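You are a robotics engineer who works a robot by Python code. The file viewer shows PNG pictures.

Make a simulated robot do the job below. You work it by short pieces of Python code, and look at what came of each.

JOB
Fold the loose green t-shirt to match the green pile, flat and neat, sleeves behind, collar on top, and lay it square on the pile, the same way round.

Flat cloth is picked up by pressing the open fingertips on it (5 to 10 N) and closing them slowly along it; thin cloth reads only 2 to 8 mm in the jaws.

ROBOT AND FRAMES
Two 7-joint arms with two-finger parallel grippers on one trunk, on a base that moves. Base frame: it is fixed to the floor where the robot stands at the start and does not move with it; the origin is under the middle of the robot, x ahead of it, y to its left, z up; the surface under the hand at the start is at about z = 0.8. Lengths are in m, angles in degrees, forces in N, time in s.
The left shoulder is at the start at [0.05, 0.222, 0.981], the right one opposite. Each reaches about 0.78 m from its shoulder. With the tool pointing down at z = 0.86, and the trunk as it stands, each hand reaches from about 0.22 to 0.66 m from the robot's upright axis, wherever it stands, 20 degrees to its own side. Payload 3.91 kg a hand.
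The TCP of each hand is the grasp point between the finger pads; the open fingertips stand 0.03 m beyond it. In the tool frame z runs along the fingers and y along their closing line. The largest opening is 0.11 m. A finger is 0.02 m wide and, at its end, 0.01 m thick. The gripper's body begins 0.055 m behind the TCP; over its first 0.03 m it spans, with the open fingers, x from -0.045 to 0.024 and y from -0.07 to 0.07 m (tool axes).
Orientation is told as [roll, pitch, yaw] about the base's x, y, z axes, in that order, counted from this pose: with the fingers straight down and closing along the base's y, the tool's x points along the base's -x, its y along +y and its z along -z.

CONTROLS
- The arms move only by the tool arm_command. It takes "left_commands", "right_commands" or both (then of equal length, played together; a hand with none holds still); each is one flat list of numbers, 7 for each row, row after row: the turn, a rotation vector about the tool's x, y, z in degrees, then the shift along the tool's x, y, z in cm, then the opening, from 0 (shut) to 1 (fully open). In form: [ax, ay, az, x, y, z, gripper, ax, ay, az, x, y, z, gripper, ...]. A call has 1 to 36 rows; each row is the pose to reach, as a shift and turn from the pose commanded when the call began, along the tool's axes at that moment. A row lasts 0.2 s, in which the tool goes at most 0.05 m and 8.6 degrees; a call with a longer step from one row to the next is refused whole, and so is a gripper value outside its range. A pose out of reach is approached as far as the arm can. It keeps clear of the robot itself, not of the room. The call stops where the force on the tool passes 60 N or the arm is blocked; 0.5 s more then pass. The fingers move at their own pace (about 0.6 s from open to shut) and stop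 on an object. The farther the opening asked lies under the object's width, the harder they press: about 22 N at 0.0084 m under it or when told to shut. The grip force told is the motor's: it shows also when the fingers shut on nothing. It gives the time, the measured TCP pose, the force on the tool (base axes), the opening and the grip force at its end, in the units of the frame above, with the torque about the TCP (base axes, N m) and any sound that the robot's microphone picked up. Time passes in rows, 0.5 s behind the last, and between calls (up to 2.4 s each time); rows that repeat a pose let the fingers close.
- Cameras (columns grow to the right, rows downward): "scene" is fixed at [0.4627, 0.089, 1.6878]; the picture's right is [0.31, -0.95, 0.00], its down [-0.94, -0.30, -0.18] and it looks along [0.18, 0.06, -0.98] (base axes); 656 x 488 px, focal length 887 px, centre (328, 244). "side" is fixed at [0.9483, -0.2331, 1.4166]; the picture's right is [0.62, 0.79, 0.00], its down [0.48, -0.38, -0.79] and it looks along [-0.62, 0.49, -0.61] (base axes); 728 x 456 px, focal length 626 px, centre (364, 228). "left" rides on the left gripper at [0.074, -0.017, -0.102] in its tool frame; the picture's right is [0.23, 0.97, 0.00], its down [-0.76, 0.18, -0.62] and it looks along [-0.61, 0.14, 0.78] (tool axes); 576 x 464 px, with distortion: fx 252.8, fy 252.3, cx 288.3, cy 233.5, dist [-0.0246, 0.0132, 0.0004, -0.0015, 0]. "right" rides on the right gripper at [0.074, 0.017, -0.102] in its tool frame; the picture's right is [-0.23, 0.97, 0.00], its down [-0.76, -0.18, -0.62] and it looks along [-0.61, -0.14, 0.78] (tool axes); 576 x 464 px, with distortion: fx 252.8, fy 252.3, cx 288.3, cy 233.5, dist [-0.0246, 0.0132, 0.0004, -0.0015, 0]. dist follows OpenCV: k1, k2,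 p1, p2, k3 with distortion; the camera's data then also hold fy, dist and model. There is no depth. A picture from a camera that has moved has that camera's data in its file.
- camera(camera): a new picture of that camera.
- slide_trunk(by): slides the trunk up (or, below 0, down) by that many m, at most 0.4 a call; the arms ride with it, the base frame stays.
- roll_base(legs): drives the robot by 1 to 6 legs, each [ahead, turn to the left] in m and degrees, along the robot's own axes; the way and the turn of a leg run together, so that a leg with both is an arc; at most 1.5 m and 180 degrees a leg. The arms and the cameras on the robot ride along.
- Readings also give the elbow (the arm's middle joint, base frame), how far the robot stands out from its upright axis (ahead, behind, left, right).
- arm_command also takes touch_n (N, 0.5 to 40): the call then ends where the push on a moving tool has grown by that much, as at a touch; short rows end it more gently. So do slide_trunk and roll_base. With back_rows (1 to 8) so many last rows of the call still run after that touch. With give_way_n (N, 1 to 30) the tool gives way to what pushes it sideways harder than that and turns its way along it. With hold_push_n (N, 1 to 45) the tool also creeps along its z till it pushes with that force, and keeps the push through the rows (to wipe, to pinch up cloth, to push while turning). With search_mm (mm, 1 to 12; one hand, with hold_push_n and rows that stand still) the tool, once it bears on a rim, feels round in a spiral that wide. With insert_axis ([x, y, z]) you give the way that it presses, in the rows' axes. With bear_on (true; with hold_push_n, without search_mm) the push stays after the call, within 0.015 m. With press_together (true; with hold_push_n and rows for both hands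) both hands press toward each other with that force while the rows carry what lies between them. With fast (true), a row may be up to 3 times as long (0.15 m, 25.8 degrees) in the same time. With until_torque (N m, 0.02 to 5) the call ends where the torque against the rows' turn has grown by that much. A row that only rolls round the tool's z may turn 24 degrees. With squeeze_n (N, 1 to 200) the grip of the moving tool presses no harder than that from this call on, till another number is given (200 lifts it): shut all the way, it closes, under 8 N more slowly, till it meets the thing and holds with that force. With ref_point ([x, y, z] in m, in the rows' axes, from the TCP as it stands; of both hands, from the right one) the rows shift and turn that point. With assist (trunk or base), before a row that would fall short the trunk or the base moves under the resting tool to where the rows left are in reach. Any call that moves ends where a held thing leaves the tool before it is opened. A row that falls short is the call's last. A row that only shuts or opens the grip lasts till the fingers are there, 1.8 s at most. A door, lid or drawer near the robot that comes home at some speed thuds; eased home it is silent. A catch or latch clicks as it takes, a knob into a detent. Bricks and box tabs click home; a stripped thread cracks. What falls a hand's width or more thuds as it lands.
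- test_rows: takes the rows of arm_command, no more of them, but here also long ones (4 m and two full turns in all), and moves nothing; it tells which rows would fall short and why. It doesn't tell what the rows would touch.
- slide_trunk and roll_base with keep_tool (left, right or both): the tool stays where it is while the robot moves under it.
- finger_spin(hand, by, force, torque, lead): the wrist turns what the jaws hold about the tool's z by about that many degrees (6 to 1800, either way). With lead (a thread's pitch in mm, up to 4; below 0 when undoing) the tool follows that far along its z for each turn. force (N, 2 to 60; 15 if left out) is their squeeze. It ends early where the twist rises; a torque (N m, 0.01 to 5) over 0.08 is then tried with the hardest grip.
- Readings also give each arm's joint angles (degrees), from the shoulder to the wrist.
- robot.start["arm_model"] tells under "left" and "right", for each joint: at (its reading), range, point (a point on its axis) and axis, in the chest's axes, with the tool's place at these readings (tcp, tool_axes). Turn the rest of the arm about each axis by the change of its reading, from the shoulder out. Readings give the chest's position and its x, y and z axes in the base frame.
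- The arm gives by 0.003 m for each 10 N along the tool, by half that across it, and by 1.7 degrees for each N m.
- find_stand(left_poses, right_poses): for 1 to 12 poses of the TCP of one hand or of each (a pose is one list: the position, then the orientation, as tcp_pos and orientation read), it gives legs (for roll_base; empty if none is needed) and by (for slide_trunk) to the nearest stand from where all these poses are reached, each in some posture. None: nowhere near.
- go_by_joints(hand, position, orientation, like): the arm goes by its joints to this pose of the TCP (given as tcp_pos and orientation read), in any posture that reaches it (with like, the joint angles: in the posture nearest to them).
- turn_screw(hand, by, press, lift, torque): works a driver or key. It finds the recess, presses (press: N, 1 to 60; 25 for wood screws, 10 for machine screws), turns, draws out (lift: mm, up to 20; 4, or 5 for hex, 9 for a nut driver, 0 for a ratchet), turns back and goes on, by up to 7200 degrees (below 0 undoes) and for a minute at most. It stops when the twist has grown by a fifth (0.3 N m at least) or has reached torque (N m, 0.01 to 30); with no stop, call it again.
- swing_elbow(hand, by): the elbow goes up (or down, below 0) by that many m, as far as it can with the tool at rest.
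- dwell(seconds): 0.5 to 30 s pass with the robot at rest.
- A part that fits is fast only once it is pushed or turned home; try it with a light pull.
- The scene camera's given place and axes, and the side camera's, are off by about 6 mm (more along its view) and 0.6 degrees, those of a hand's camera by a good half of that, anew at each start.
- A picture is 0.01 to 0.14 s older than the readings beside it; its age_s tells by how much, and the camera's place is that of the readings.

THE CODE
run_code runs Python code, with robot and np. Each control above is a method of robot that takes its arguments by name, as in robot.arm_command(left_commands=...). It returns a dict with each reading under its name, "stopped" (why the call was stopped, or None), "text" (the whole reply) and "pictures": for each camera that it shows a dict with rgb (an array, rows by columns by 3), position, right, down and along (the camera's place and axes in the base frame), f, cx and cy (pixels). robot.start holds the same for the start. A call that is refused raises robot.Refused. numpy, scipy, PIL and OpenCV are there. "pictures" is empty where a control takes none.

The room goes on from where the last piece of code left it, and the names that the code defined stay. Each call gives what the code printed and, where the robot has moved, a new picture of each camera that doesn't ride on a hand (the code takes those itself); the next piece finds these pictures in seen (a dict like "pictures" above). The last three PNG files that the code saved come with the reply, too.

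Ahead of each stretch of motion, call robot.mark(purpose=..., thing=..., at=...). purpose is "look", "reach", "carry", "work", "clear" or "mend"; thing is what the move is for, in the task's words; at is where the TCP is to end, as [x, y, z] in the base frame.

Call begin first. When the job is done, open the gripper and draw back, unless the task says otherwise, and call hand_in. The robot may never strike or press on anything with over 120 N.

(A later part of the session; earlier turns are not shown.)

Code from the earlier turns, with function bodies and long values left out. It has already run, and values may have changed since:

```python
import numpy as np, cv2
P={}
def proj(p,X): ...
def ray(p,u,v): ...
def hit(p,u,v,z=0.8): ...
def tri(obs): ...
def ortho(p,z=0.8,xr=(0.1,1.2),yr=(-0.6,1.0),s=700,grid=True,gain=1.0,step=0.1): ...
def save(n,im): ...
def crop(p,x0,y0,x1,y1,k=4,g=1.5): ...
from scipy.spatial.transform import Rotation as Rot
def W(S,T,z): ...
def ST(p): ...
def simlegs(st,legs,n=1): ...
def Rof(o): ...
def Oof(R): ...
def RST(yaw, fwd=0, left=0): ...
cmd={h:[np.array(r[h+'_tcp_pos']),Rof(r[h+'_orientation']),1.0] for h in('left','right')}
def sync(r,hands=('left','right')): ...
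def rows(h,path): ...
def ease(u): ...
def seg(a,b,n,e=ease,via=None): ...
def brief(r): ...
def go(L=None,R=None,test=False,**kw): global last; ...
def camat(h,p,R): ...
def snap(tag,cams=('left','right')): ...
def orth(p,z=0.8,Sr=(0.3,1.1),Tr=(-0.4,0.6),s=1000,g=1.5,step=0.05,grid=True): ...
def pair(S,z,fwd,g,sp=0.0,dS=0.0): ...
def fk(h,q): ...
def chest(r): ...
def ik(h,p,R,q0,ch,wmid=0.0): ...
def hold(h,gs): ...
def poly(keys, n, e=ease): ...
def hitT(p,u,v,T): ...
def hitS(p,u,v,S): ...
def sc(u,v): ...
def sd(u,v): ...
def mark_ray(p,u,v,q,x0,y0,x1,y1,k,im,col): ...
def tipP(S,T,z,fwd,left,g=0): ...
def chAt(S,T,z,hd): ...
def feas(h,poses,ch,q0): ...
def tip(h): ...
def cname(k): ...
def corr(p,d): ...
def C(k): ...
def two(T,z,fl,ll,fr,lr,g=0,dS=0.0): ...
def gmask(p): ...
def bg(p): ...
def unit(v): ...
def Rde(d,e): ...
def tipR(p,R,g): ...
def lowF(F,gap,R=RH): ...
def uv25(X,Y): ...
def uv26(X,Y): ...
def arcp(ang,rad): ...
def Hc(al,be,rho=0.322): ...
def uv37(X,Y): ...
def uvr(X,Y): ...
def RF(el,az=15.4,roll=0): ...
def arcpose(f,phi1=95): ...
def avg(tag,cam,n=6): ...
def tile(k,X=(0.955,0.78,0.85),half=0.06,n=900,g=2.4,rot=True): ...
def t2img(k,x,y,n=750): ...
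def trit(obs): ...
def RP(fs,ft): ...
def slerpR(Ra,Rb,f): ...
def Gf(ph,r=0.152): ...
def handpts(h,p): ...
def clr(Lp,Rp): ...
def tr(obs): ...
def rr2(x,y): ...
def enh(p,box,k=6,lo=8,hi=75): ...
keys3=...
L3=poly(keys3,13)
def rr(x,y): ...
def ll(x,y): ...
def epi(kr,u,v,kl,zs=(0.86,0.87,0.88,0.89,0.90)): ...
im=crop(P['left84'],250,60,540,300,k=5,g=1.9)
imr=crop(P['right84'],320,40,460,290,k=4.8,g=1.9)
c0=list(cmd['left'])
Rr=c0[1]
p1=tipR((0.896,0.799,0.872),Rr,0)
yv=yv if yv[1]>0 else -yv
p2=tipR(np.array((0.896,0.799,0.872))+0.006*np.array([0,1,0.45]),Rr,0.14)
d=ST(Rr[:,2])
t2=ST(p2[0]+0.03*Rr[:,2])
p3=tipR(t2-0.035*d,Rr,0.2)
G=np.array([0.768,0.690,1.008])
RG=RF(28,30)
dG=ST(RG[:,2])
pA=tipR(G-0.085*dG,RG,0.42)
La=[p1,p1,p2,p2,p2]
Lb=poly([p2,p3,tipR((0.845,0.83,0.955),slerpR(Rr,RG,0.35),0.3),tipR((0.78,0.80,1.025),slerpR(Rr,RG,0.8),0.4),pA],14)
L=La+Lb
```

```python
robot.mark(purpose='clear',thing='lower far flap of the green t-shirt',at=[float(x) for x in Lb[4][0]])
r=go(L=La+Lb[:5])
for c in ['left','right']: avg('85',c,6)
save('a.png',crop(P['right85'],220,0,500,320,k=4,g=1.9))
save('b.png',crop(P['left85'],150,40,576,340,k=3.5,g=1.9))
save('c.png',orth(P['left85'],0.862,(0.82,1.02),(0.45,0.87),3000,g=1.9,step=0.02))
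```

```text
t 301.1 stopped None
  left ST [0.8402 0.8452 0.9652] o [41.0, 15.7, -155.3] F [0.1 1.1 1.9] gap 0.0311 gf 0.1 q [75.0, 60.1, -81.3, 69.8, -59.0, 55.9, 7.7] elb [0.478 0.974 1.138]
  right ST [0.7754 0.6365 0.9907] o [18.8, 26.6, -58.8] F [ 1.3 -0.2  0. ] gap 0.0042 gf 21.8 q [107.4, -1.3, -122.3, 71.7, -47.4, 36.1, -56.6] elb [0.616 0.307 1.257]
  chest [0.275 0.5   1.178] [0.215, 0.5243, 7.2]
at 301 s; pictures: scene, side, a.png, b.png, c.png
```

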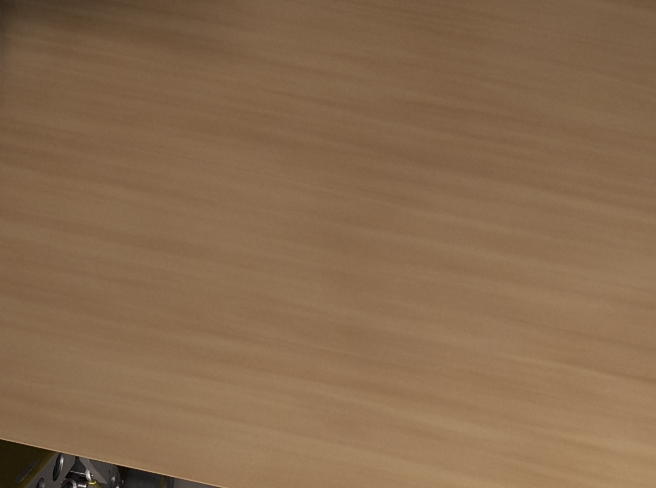

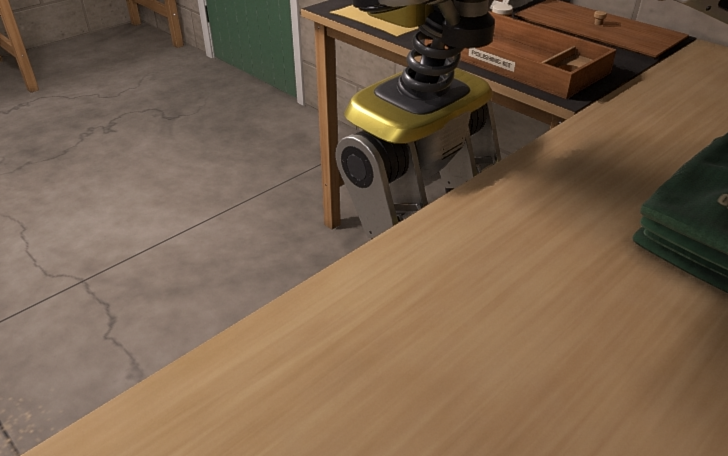

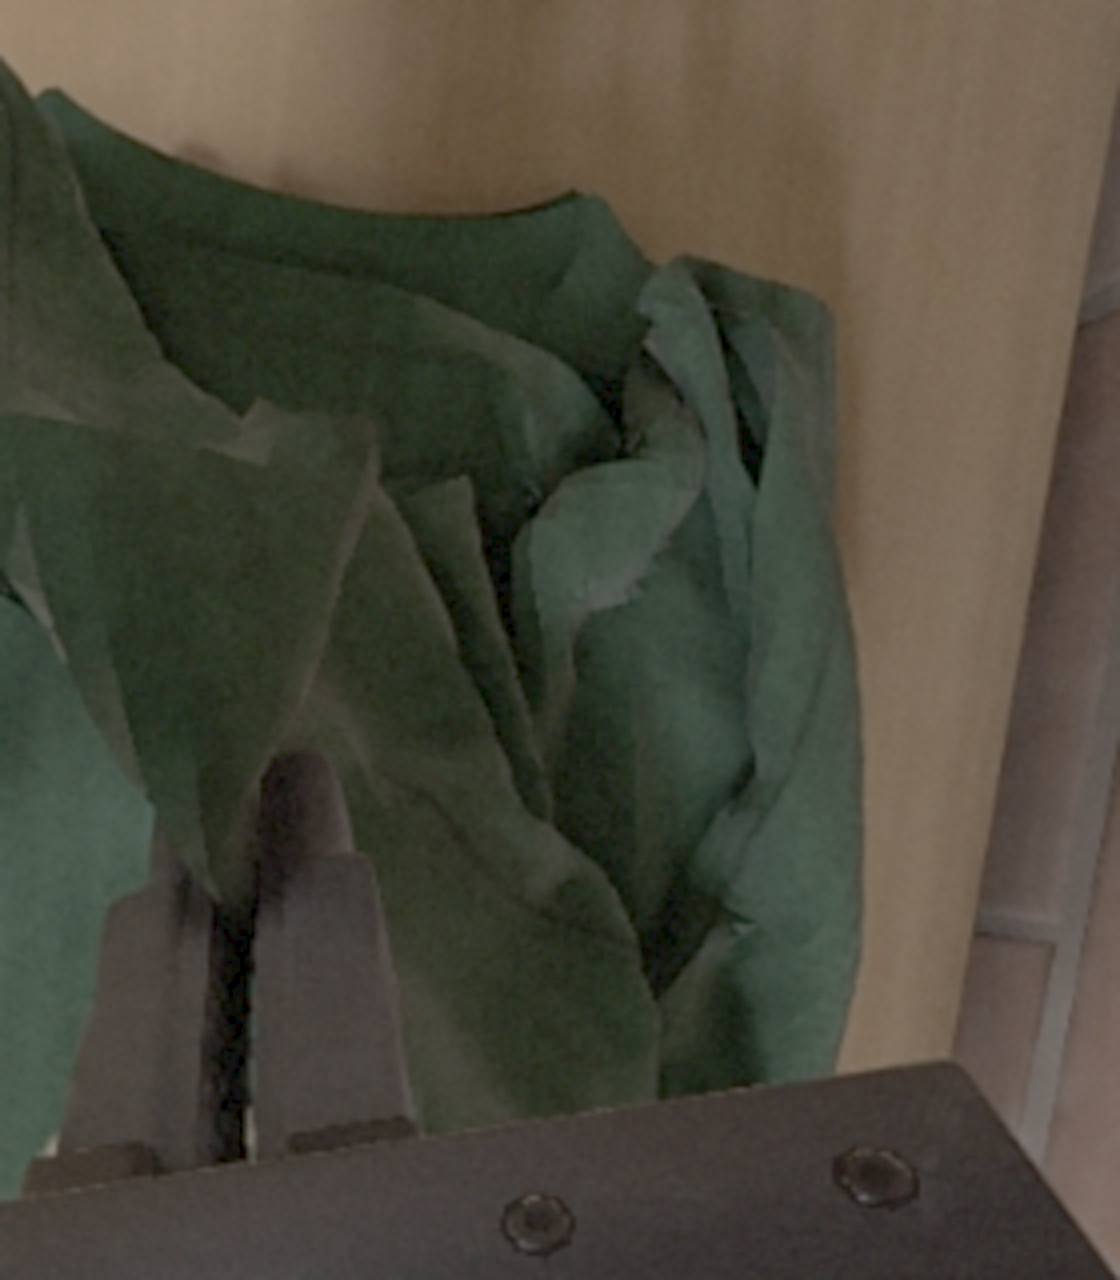

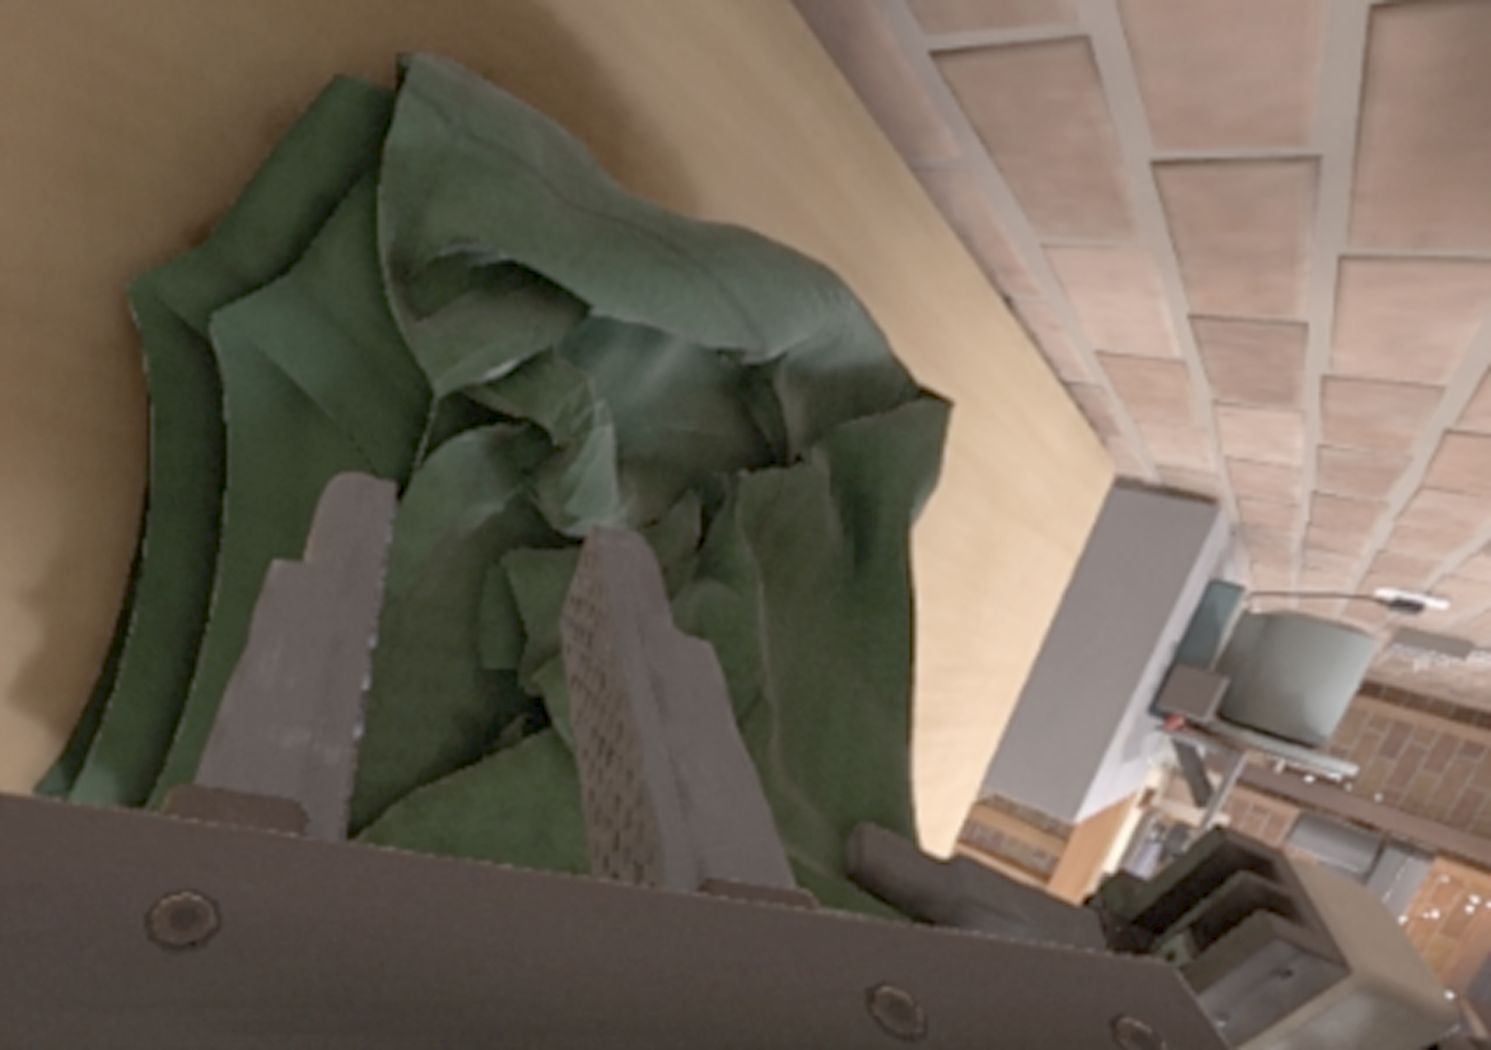

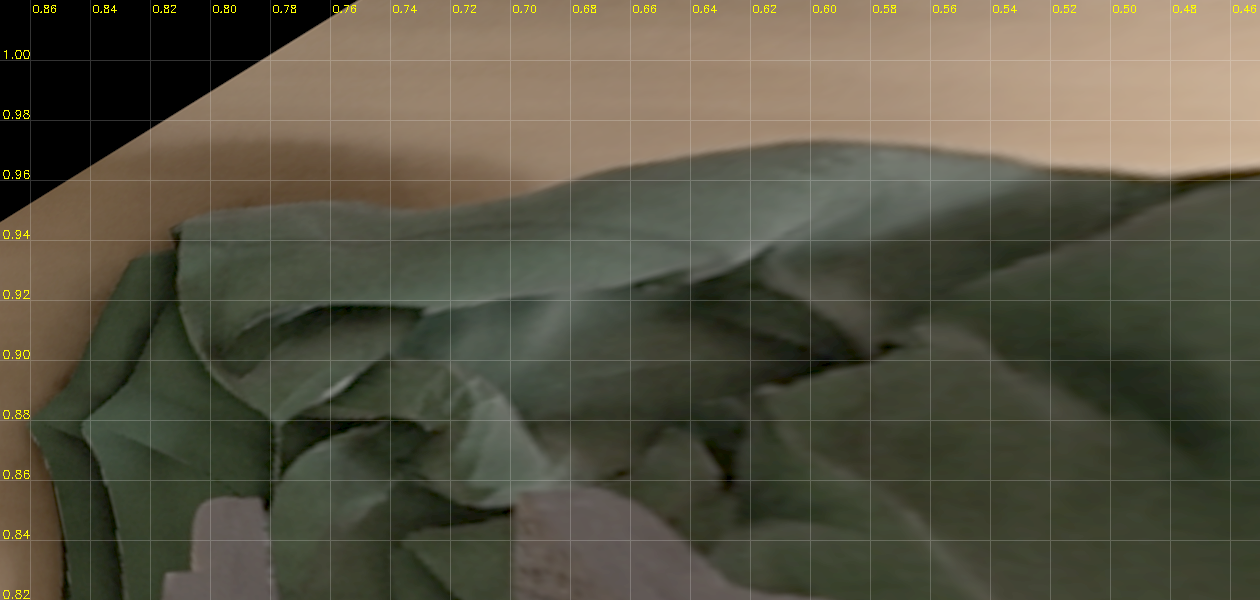

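```python
robot.mark(purpose='mend',thing='far shoulder corner of the green t-shirt: take it again',at=[float(x) for x in tipR(G,RG,0)[0]])
r=go(L=Lb[5:])
for c in ['left','right']: avg('86',c,8)
save('a.png',enh(P['right86'],(130,0,400,260),5,5,100))
save('b.png',enh(P['left86'],(150,80,500,320),4,5,110))
```

```text
t 303.3 stopped None
  left ST [0.7178 0.7766 1.0612] o [61.3, 0.0, -143.4] F [-2.   2.6  1.9] gap 0.0451 gf 0.1 q [71.7, 84.7, -75.6, 109.7, -43.7, 42.6, 30.6] elb [0.363 1.019 1.168]
  right ST [0.7753 0.6366 0.9909] o [18.8, 26.6, -58.8] F [1.6 0.  0. ] gap 0.0042 gf 21.8 q [107.4, -1.3, -122.3, 71.7, -47.4, 36.1, -56.6] elb [0.616 0.307 1.257]
  chest [0.275 0.5   1.178] [0.215, 0.5243, 7.2]
at 303 s; pictures: scene, side, a.png, b.png
```

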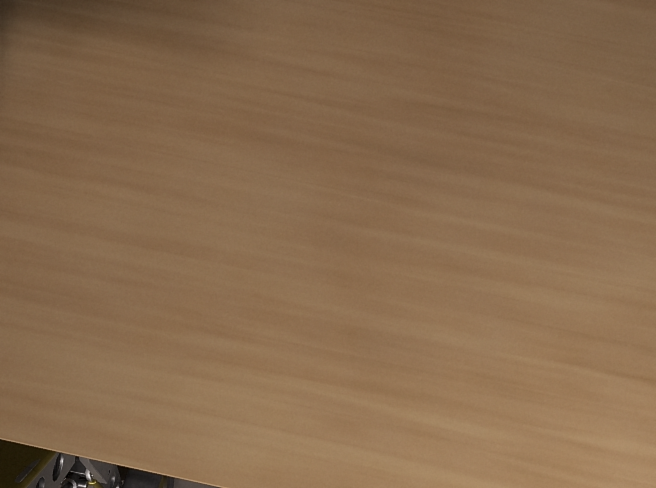

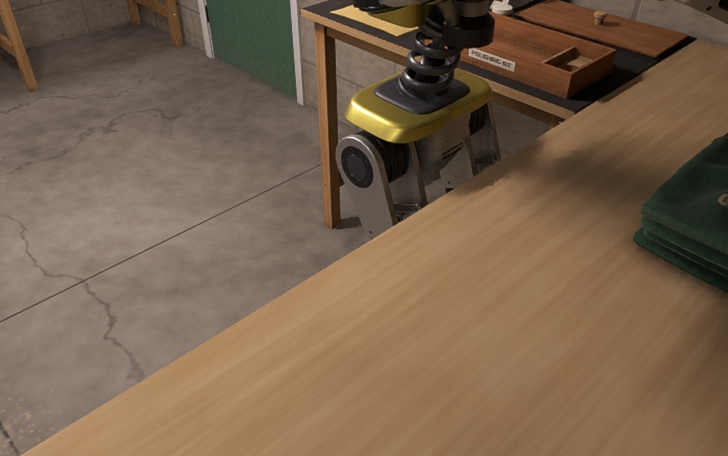

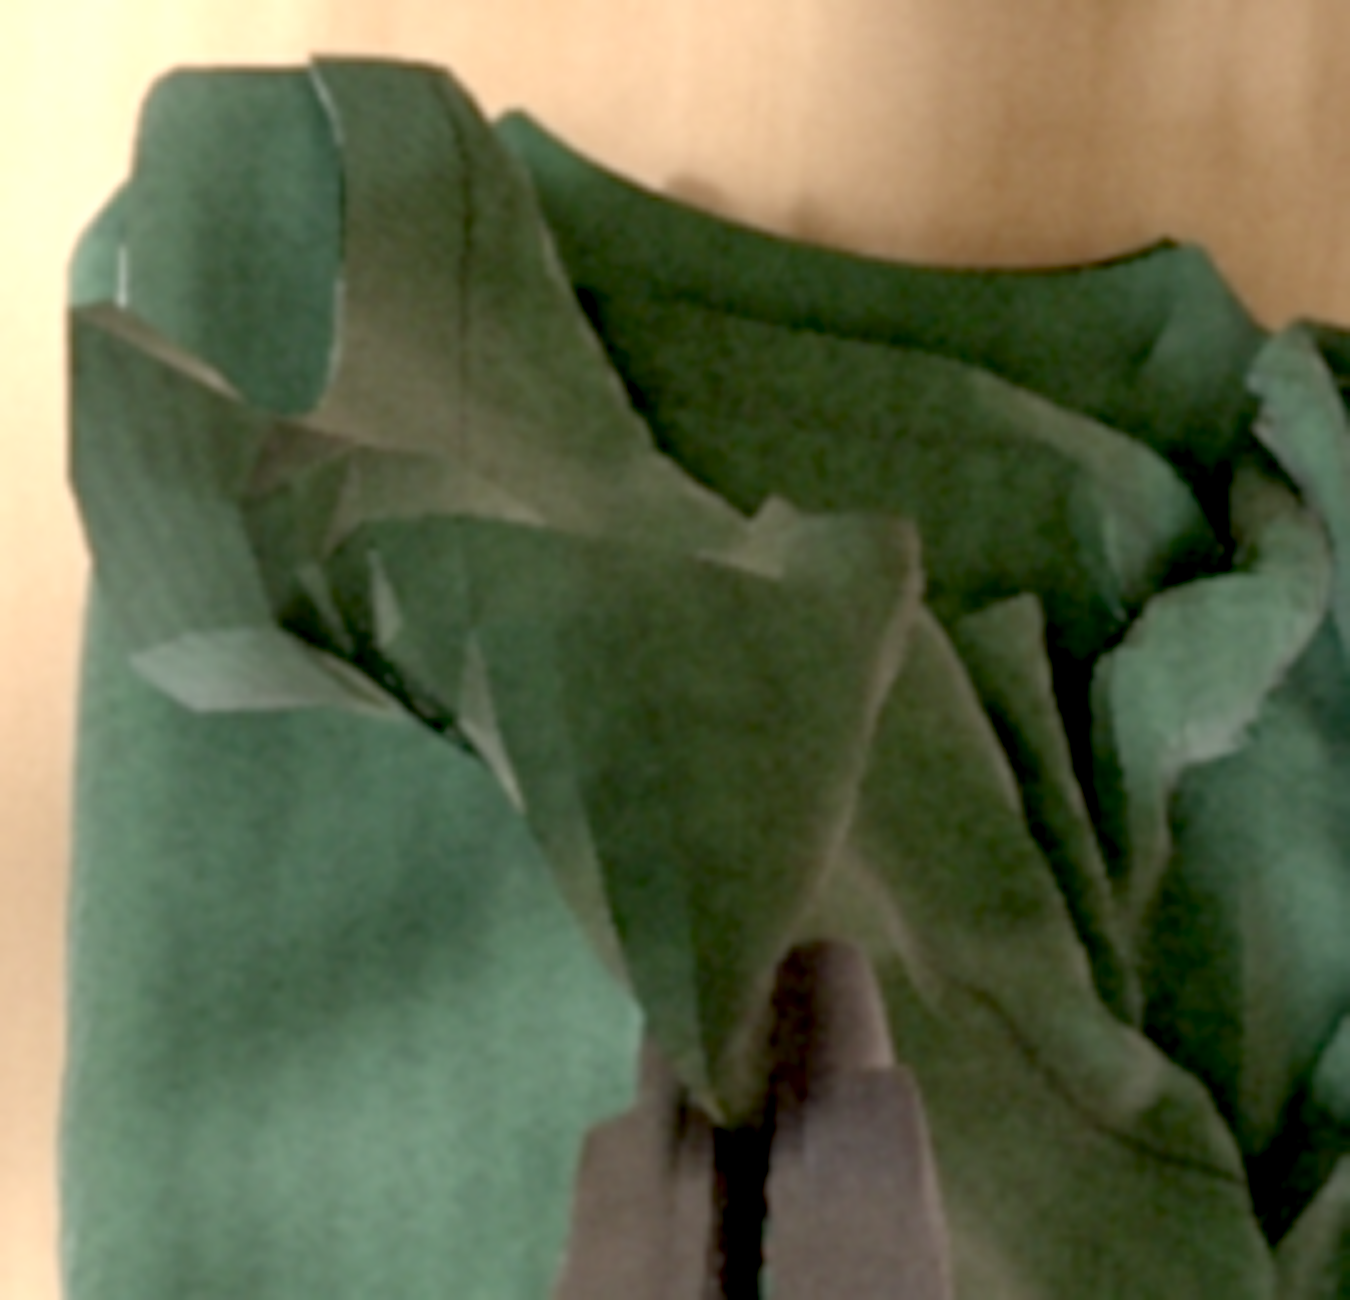

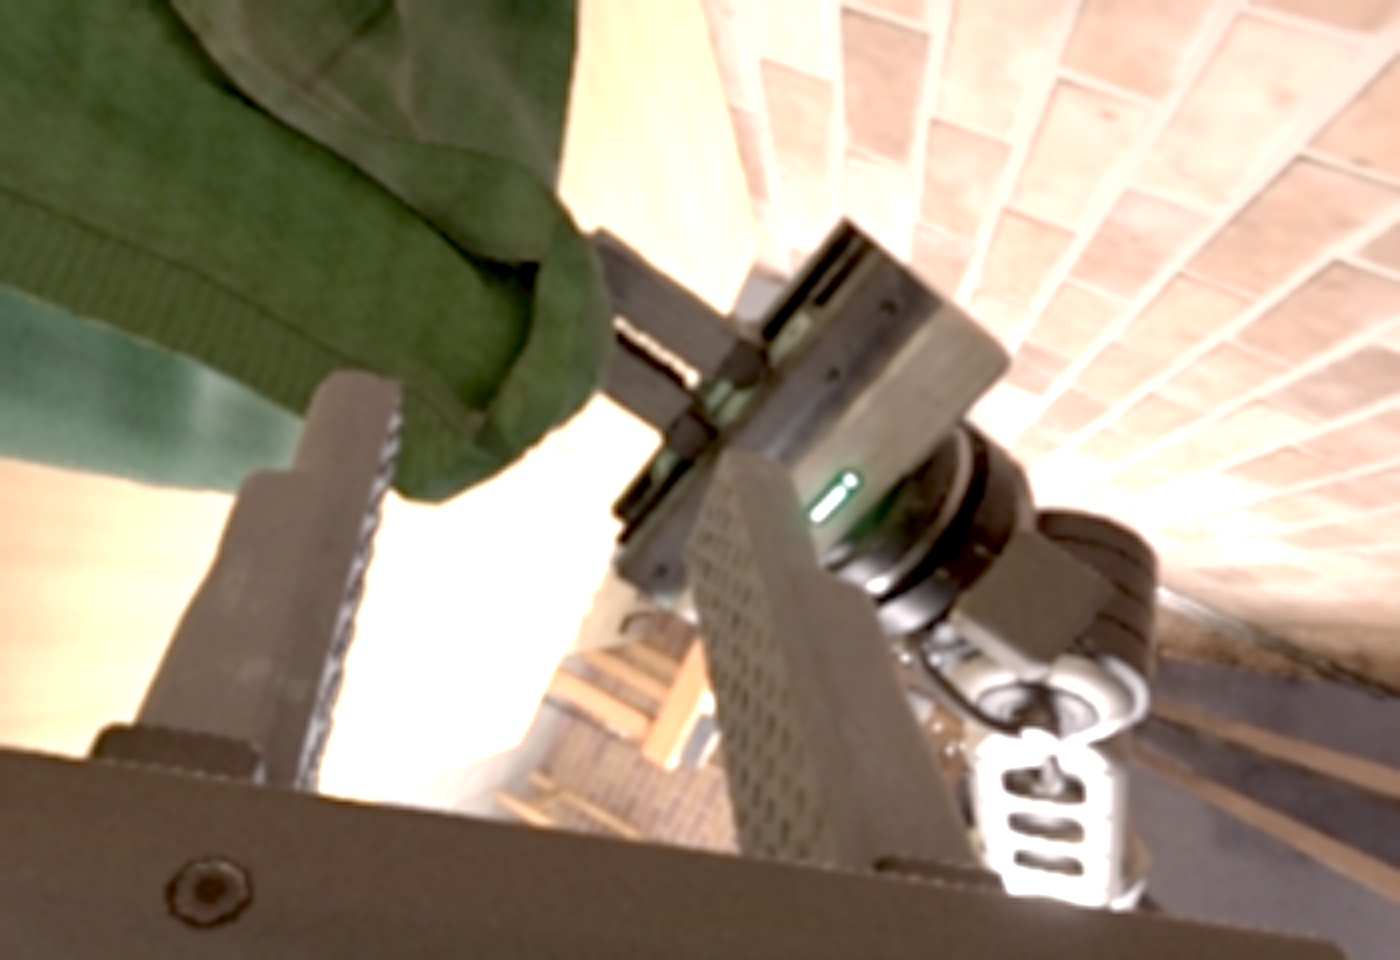

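```python
save('a.png',crop(P['left86'],0,0,576,464,k=2.5,g=1.9))
print(np.round(ST(P['left86']['position']),3),np.round(ST(P['right86']['position']),3))
def rr(x,y): return (130+x/5,y/5)
im=enh(P['left86'],(120,40,360,240),6,5,90)
imr=enh(P['right86'],(130,0,400,240),5,5,90)
pts=[(72,310),(75,475),(135,660),(200,708),(275,628),(300,425),(545,522),(778,497),(910,520),(720,1120),(470,745),(370,550),(655,452),(315,58)]
for i,(x,y) in enumerate(pts):
    u,v=rr(x,y); cv2.circle(imr,(x,y),4,(255,0,0),-1); cv2.putText(imr,str(i),(x+5,y),0,0.6,(255,255,0),1)
    prev=None
    for z,_,q in epi('right86',u,v,'left86',zs=np.arange(0.90,1.021,0.02)):
        c=(int((q[0]-120)*6),int((q[1]-40)*6))
        cv2.circle(im,c,3,(255,0,0) if abs(z-0.98)>1e-3 else (255,255,255),-1)
        if prev: cv2.line(im,prev,c,(255,100,100),1)
        prev=c
    cv2.putText(im,str(i),(c[0]+5,c[1]),0,0.6,(0,0,255),2)
save('b.png',im);save('c.png',imr)
```

```text
[0.732 0.897 1.093] [0.751 0.648 1.116]
at 303 s; pictures: a.png, b.png, c.png
```

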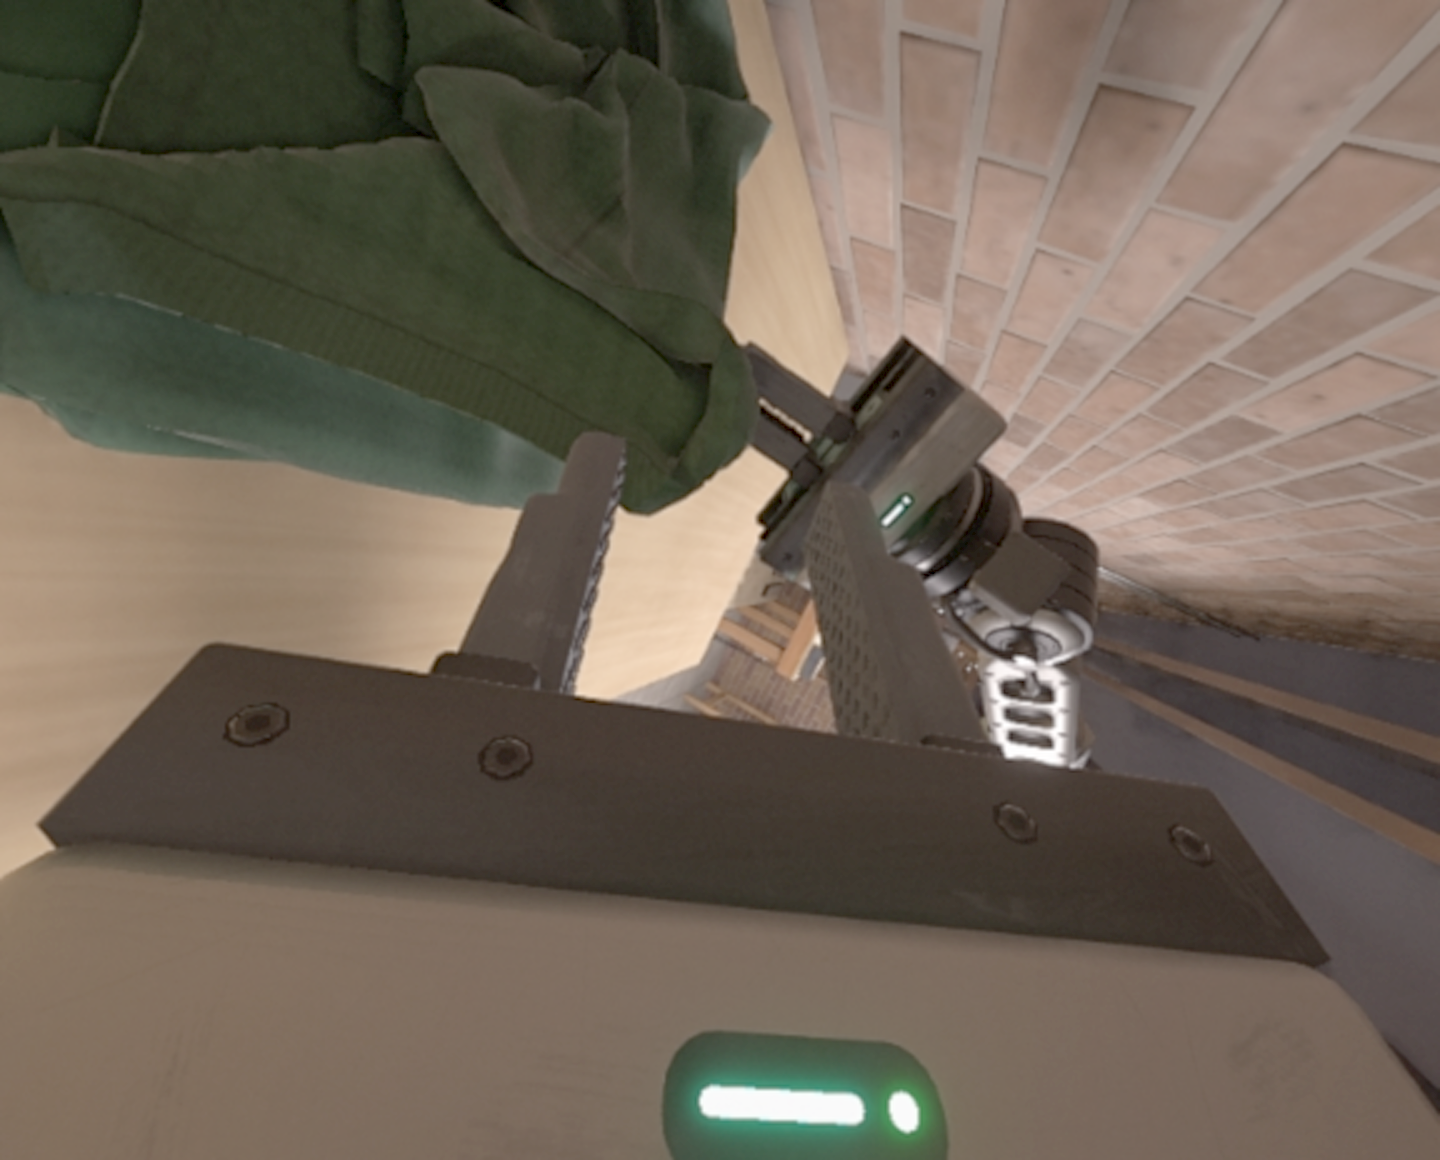

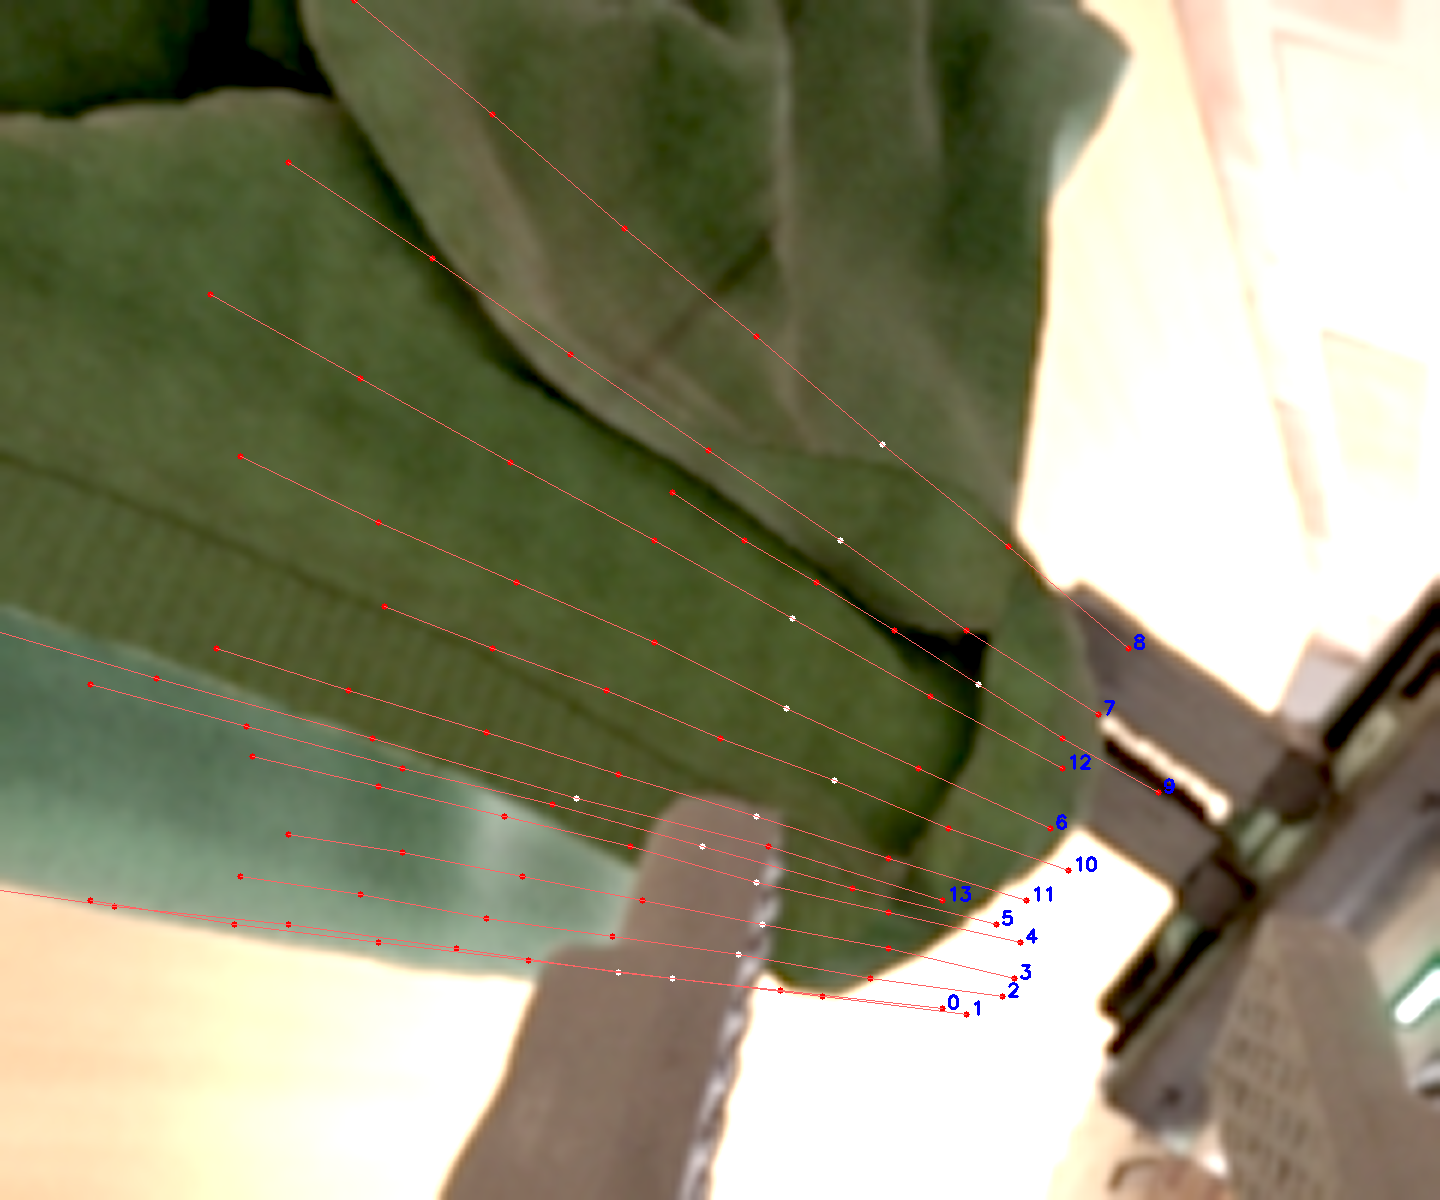

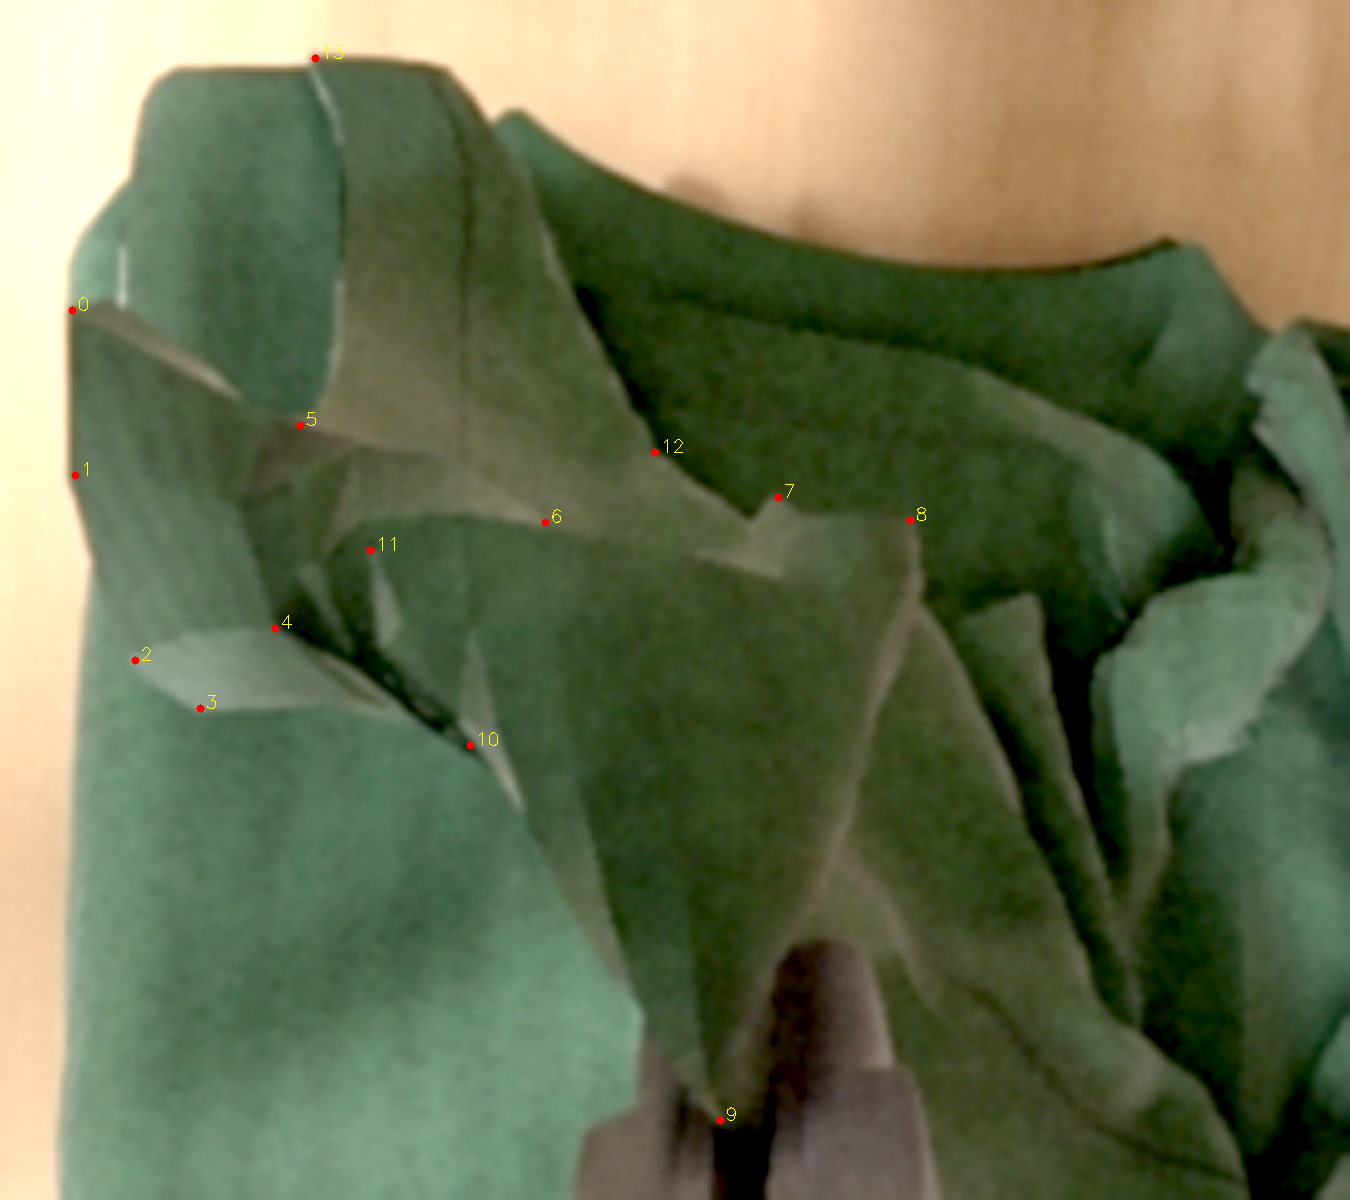

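```python
def l6(x,y): return (120+x/6,40+y/6)
for a,b in [((910,520),(1022,560)),((778,497),(990,635)),((545,522),(960,787)),((300,425),(890,897)),((72,310),(800,990)),((920,600),(880,630)),((1030,830),(520,350))]:
    print(a,tr([('right86',*rr(*a)),('left86',*l6(*b))]))
G=np.array([0.768,0.682,1.000]); RG=RF(28,28); dG=ST(RG[:,2])
pG=tipR(G,RG,0.32)
pB=tipR(G-0.035*dG+np.array([-0.004,0,0.0]),RG,0.34)
L=poly([list(cmd['left']),pB,pG],9)
print(clr(L,[cmd['right']]*len(L)))
print(robot.test_rows(left_commands=rows('left',L))['text'])
def drawfing(im,p,pose,x0,y0,k,col):
    pos,R,g=pose
    for sg in (-1,1):
        pts=[pos+R@np.array([x,sg*(g*0.055),z]) for x,z in [(-0.01,0.0),(-0.01,0.03),(0.01,0.03),(0.01,0.0)]]
        q=(proj(p,np.array(pts))-[x0,y0])*k
        cv2.polylines(im,[q.astype(np.int32)],False,col if sg>0 else (col[2],col[1],col[0]),2)
im=enh(P['left86'],(120,40,360,240),5,5,90); imr=enh(P['right86'],(200,40,400,240),5,5,90)
drawfing(im,P['left86'],pG,120,40,5,(255,0,0)); drawfing(imr,P['right86'],pG,200,40,5,(255,0,0))
drawfing(im,P['left86'],[cmd['right'][0],cmd['right'][1],0.04],120,40,5,(255,255,0))
save('a.png',np.hstack([im,imr]))
```

```text
(910, 520) (array([0.7784, 0.6961, 1.0044]), [[-0.9, 0.1], [0.3, -0.4]])
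(778, 497) (array([0.7671, 0.6963, 1.0047]), [[0.1, 0.0], [-0.0, 0.1]])
(545, 522) (array([0.7474, 0.6906, 1.0077]), [[-0.9, -0.1], [0.2, -0.4]])
(300, 425) (array([0.7287, 0.6956, 1.0071]), [[0.1, 0.0], [0.0, 0.0]])
(72, 310) (array([0.7116, 0.7028, 1.0039]), [[1.1, 0.3], [-0.0, 0.4]])
(920, 600) (array([0.7728, 0.6932, 0.9903]), [[-22.2, -0.9], [7.8, -10.3]])
(1030, 830) (array([0.802 , 0.6856, 0.9144]), [[-27.7, -3.6], [15.9, -17.8]])
[0.075, 0.072, 0.071, 0.072, 0.069, 0.059, 0.049, 0.04, 0.033]
every row is in reach
at 303 s; pictures: scene, side
```

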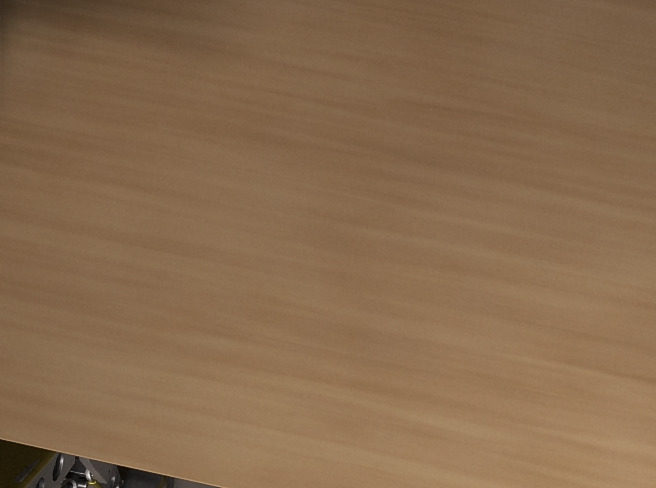

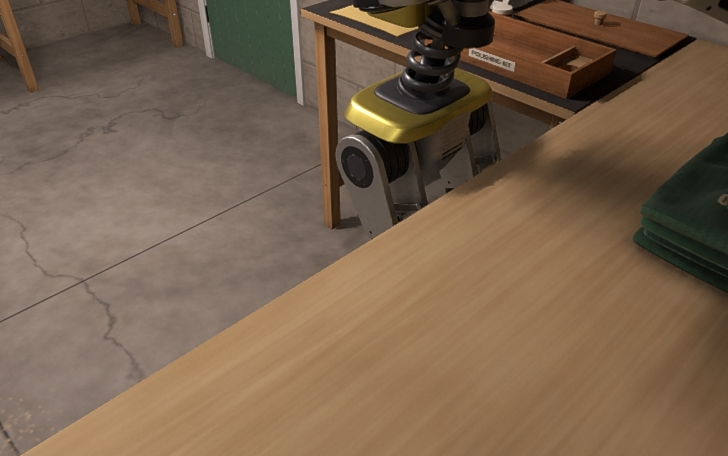

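```python
save('a.png',np.hstack([im,imr]))
print(im.shape,imr.shape)
```

```text
(1000, 1200, 3) (1000, 1000, 3)
at 303 s; pictures: none, as the robot has not moved
```

```python
save('a.png',im); save('b.png',imr)
```

```text
at 303 s; pictures: a.png, b.png
```

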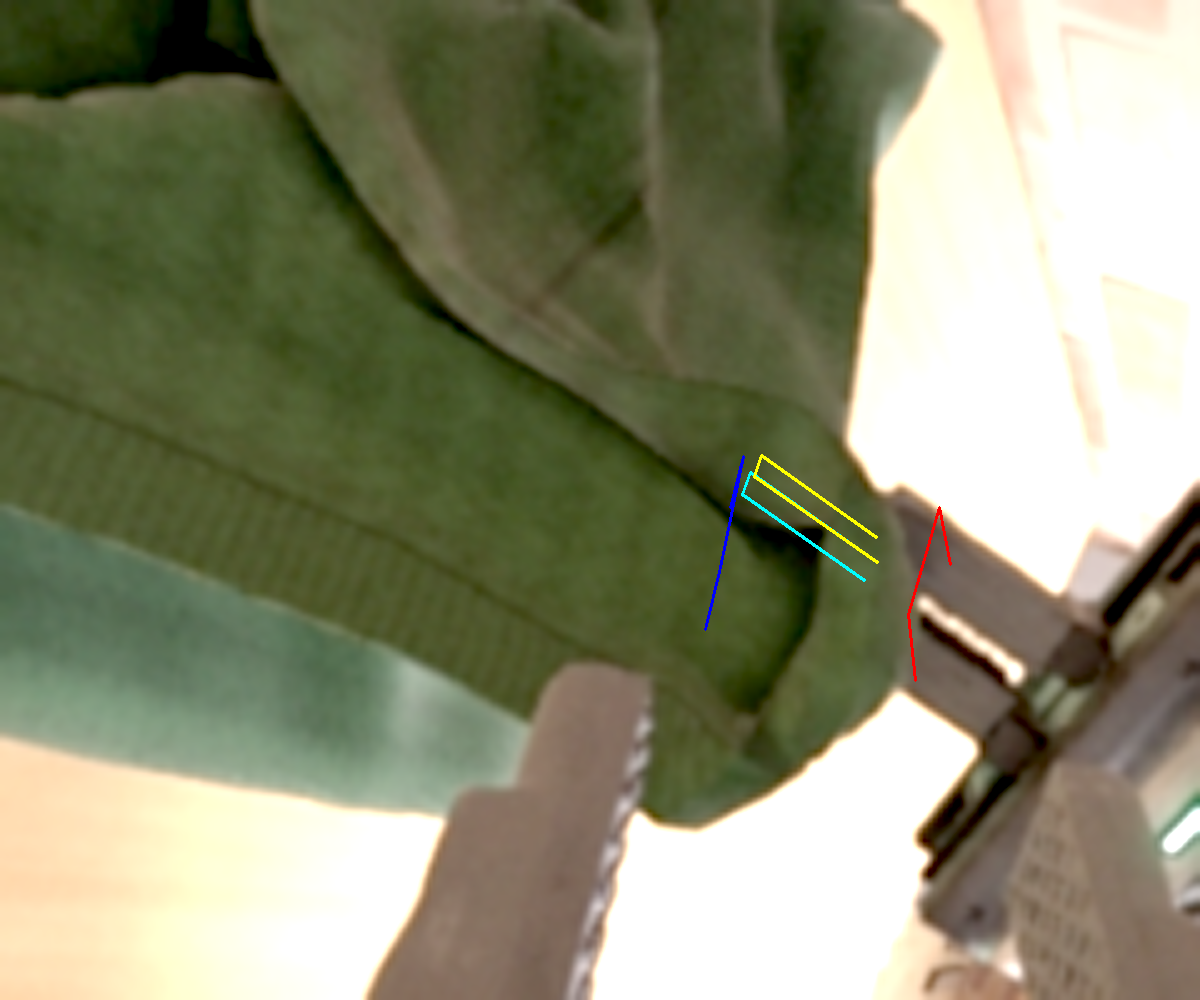

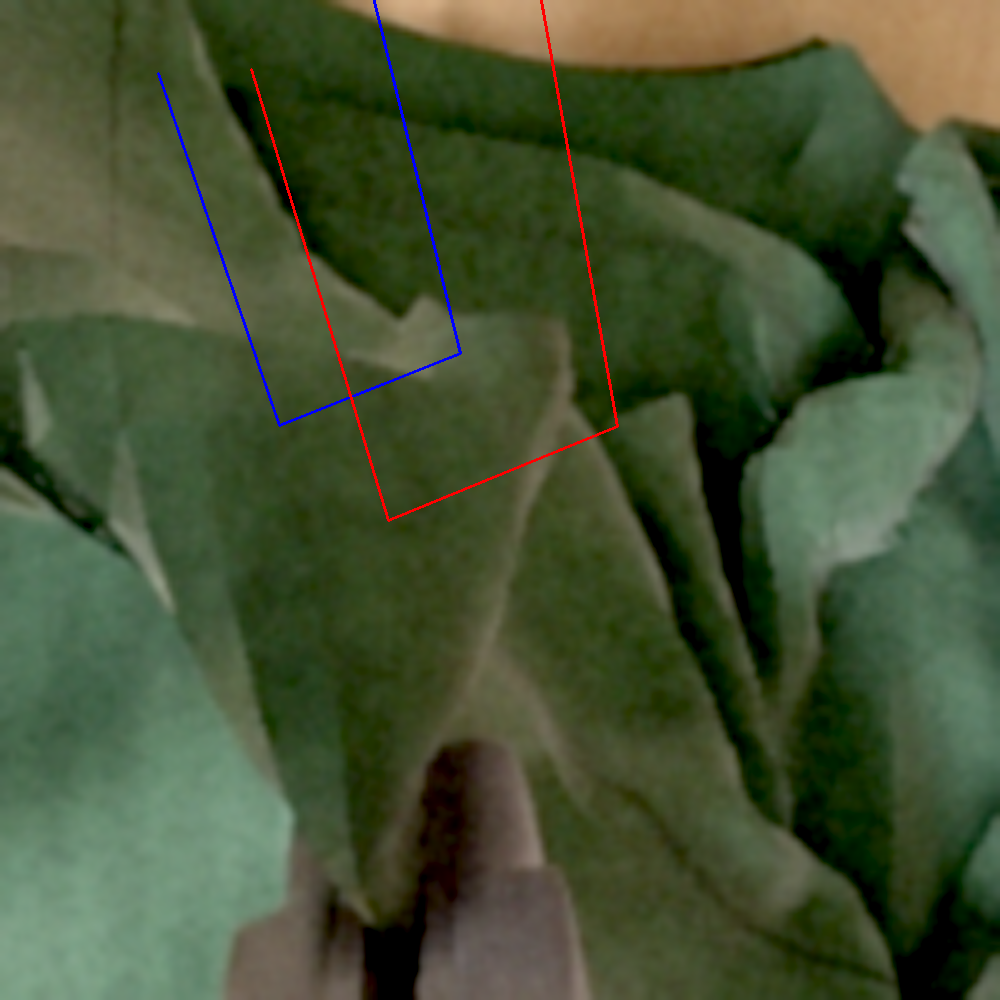

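```python
G=np.array([0.770,0.682,1.000])
pG=tipR(G,RG,0.32)
pB=tipR(G-0.035*dG+np.array([-0.006,0,0.0]),RG,0.34)
L=poly([list(cmd['left']),pB,pG],9)
print(clr(L,[cmd['right']]*len(L)))
robot.mark(purpose='mend',thing='far shoulder corner of the green t-shirt: take it again',at=[float(x) for x in pG[0]])
r=go(L=L)
for c in ['left','right']: avg('87',c,6)
save('a.png',enh(P['right87'],(130,0,400,260),5,5,100))
save('b.png',enh(P['left87'],(100,40,450,320),4,5,110))
```

```text
[0.075, 0.072, 0.071, 0.072, 0.069, 0.058, 0.048, 0.039, 0.032]
t 305.6 stopped None
  left ST [0.7583 0.7051 1.0119] o [61.4, -0.1, -145.4] F [-1.8  1.5  1.8] gap 0.0353 gf 0.0 q [71.4, 69.7, -82.0, 105.2, -51.9, 33.1, 34.7] elb [0.433 0.998 1.143]
  right ST [0.7752 0.6367 0.9909] o [18.8, 26.6, -58.7] F [ 1.5  0.4 -0.3] gap 0.0042 gf 21.7 q [107.3, -1.3, -122.4, 71.7, -47.5, 36.0, -56.7] elb [0.616 0.307 1.258]
  chest [0.275 0.5   1.18 ] [0.215, 0.5243, 7.3]
at 306 s; pictures: scene, side, a.png, b.png
```

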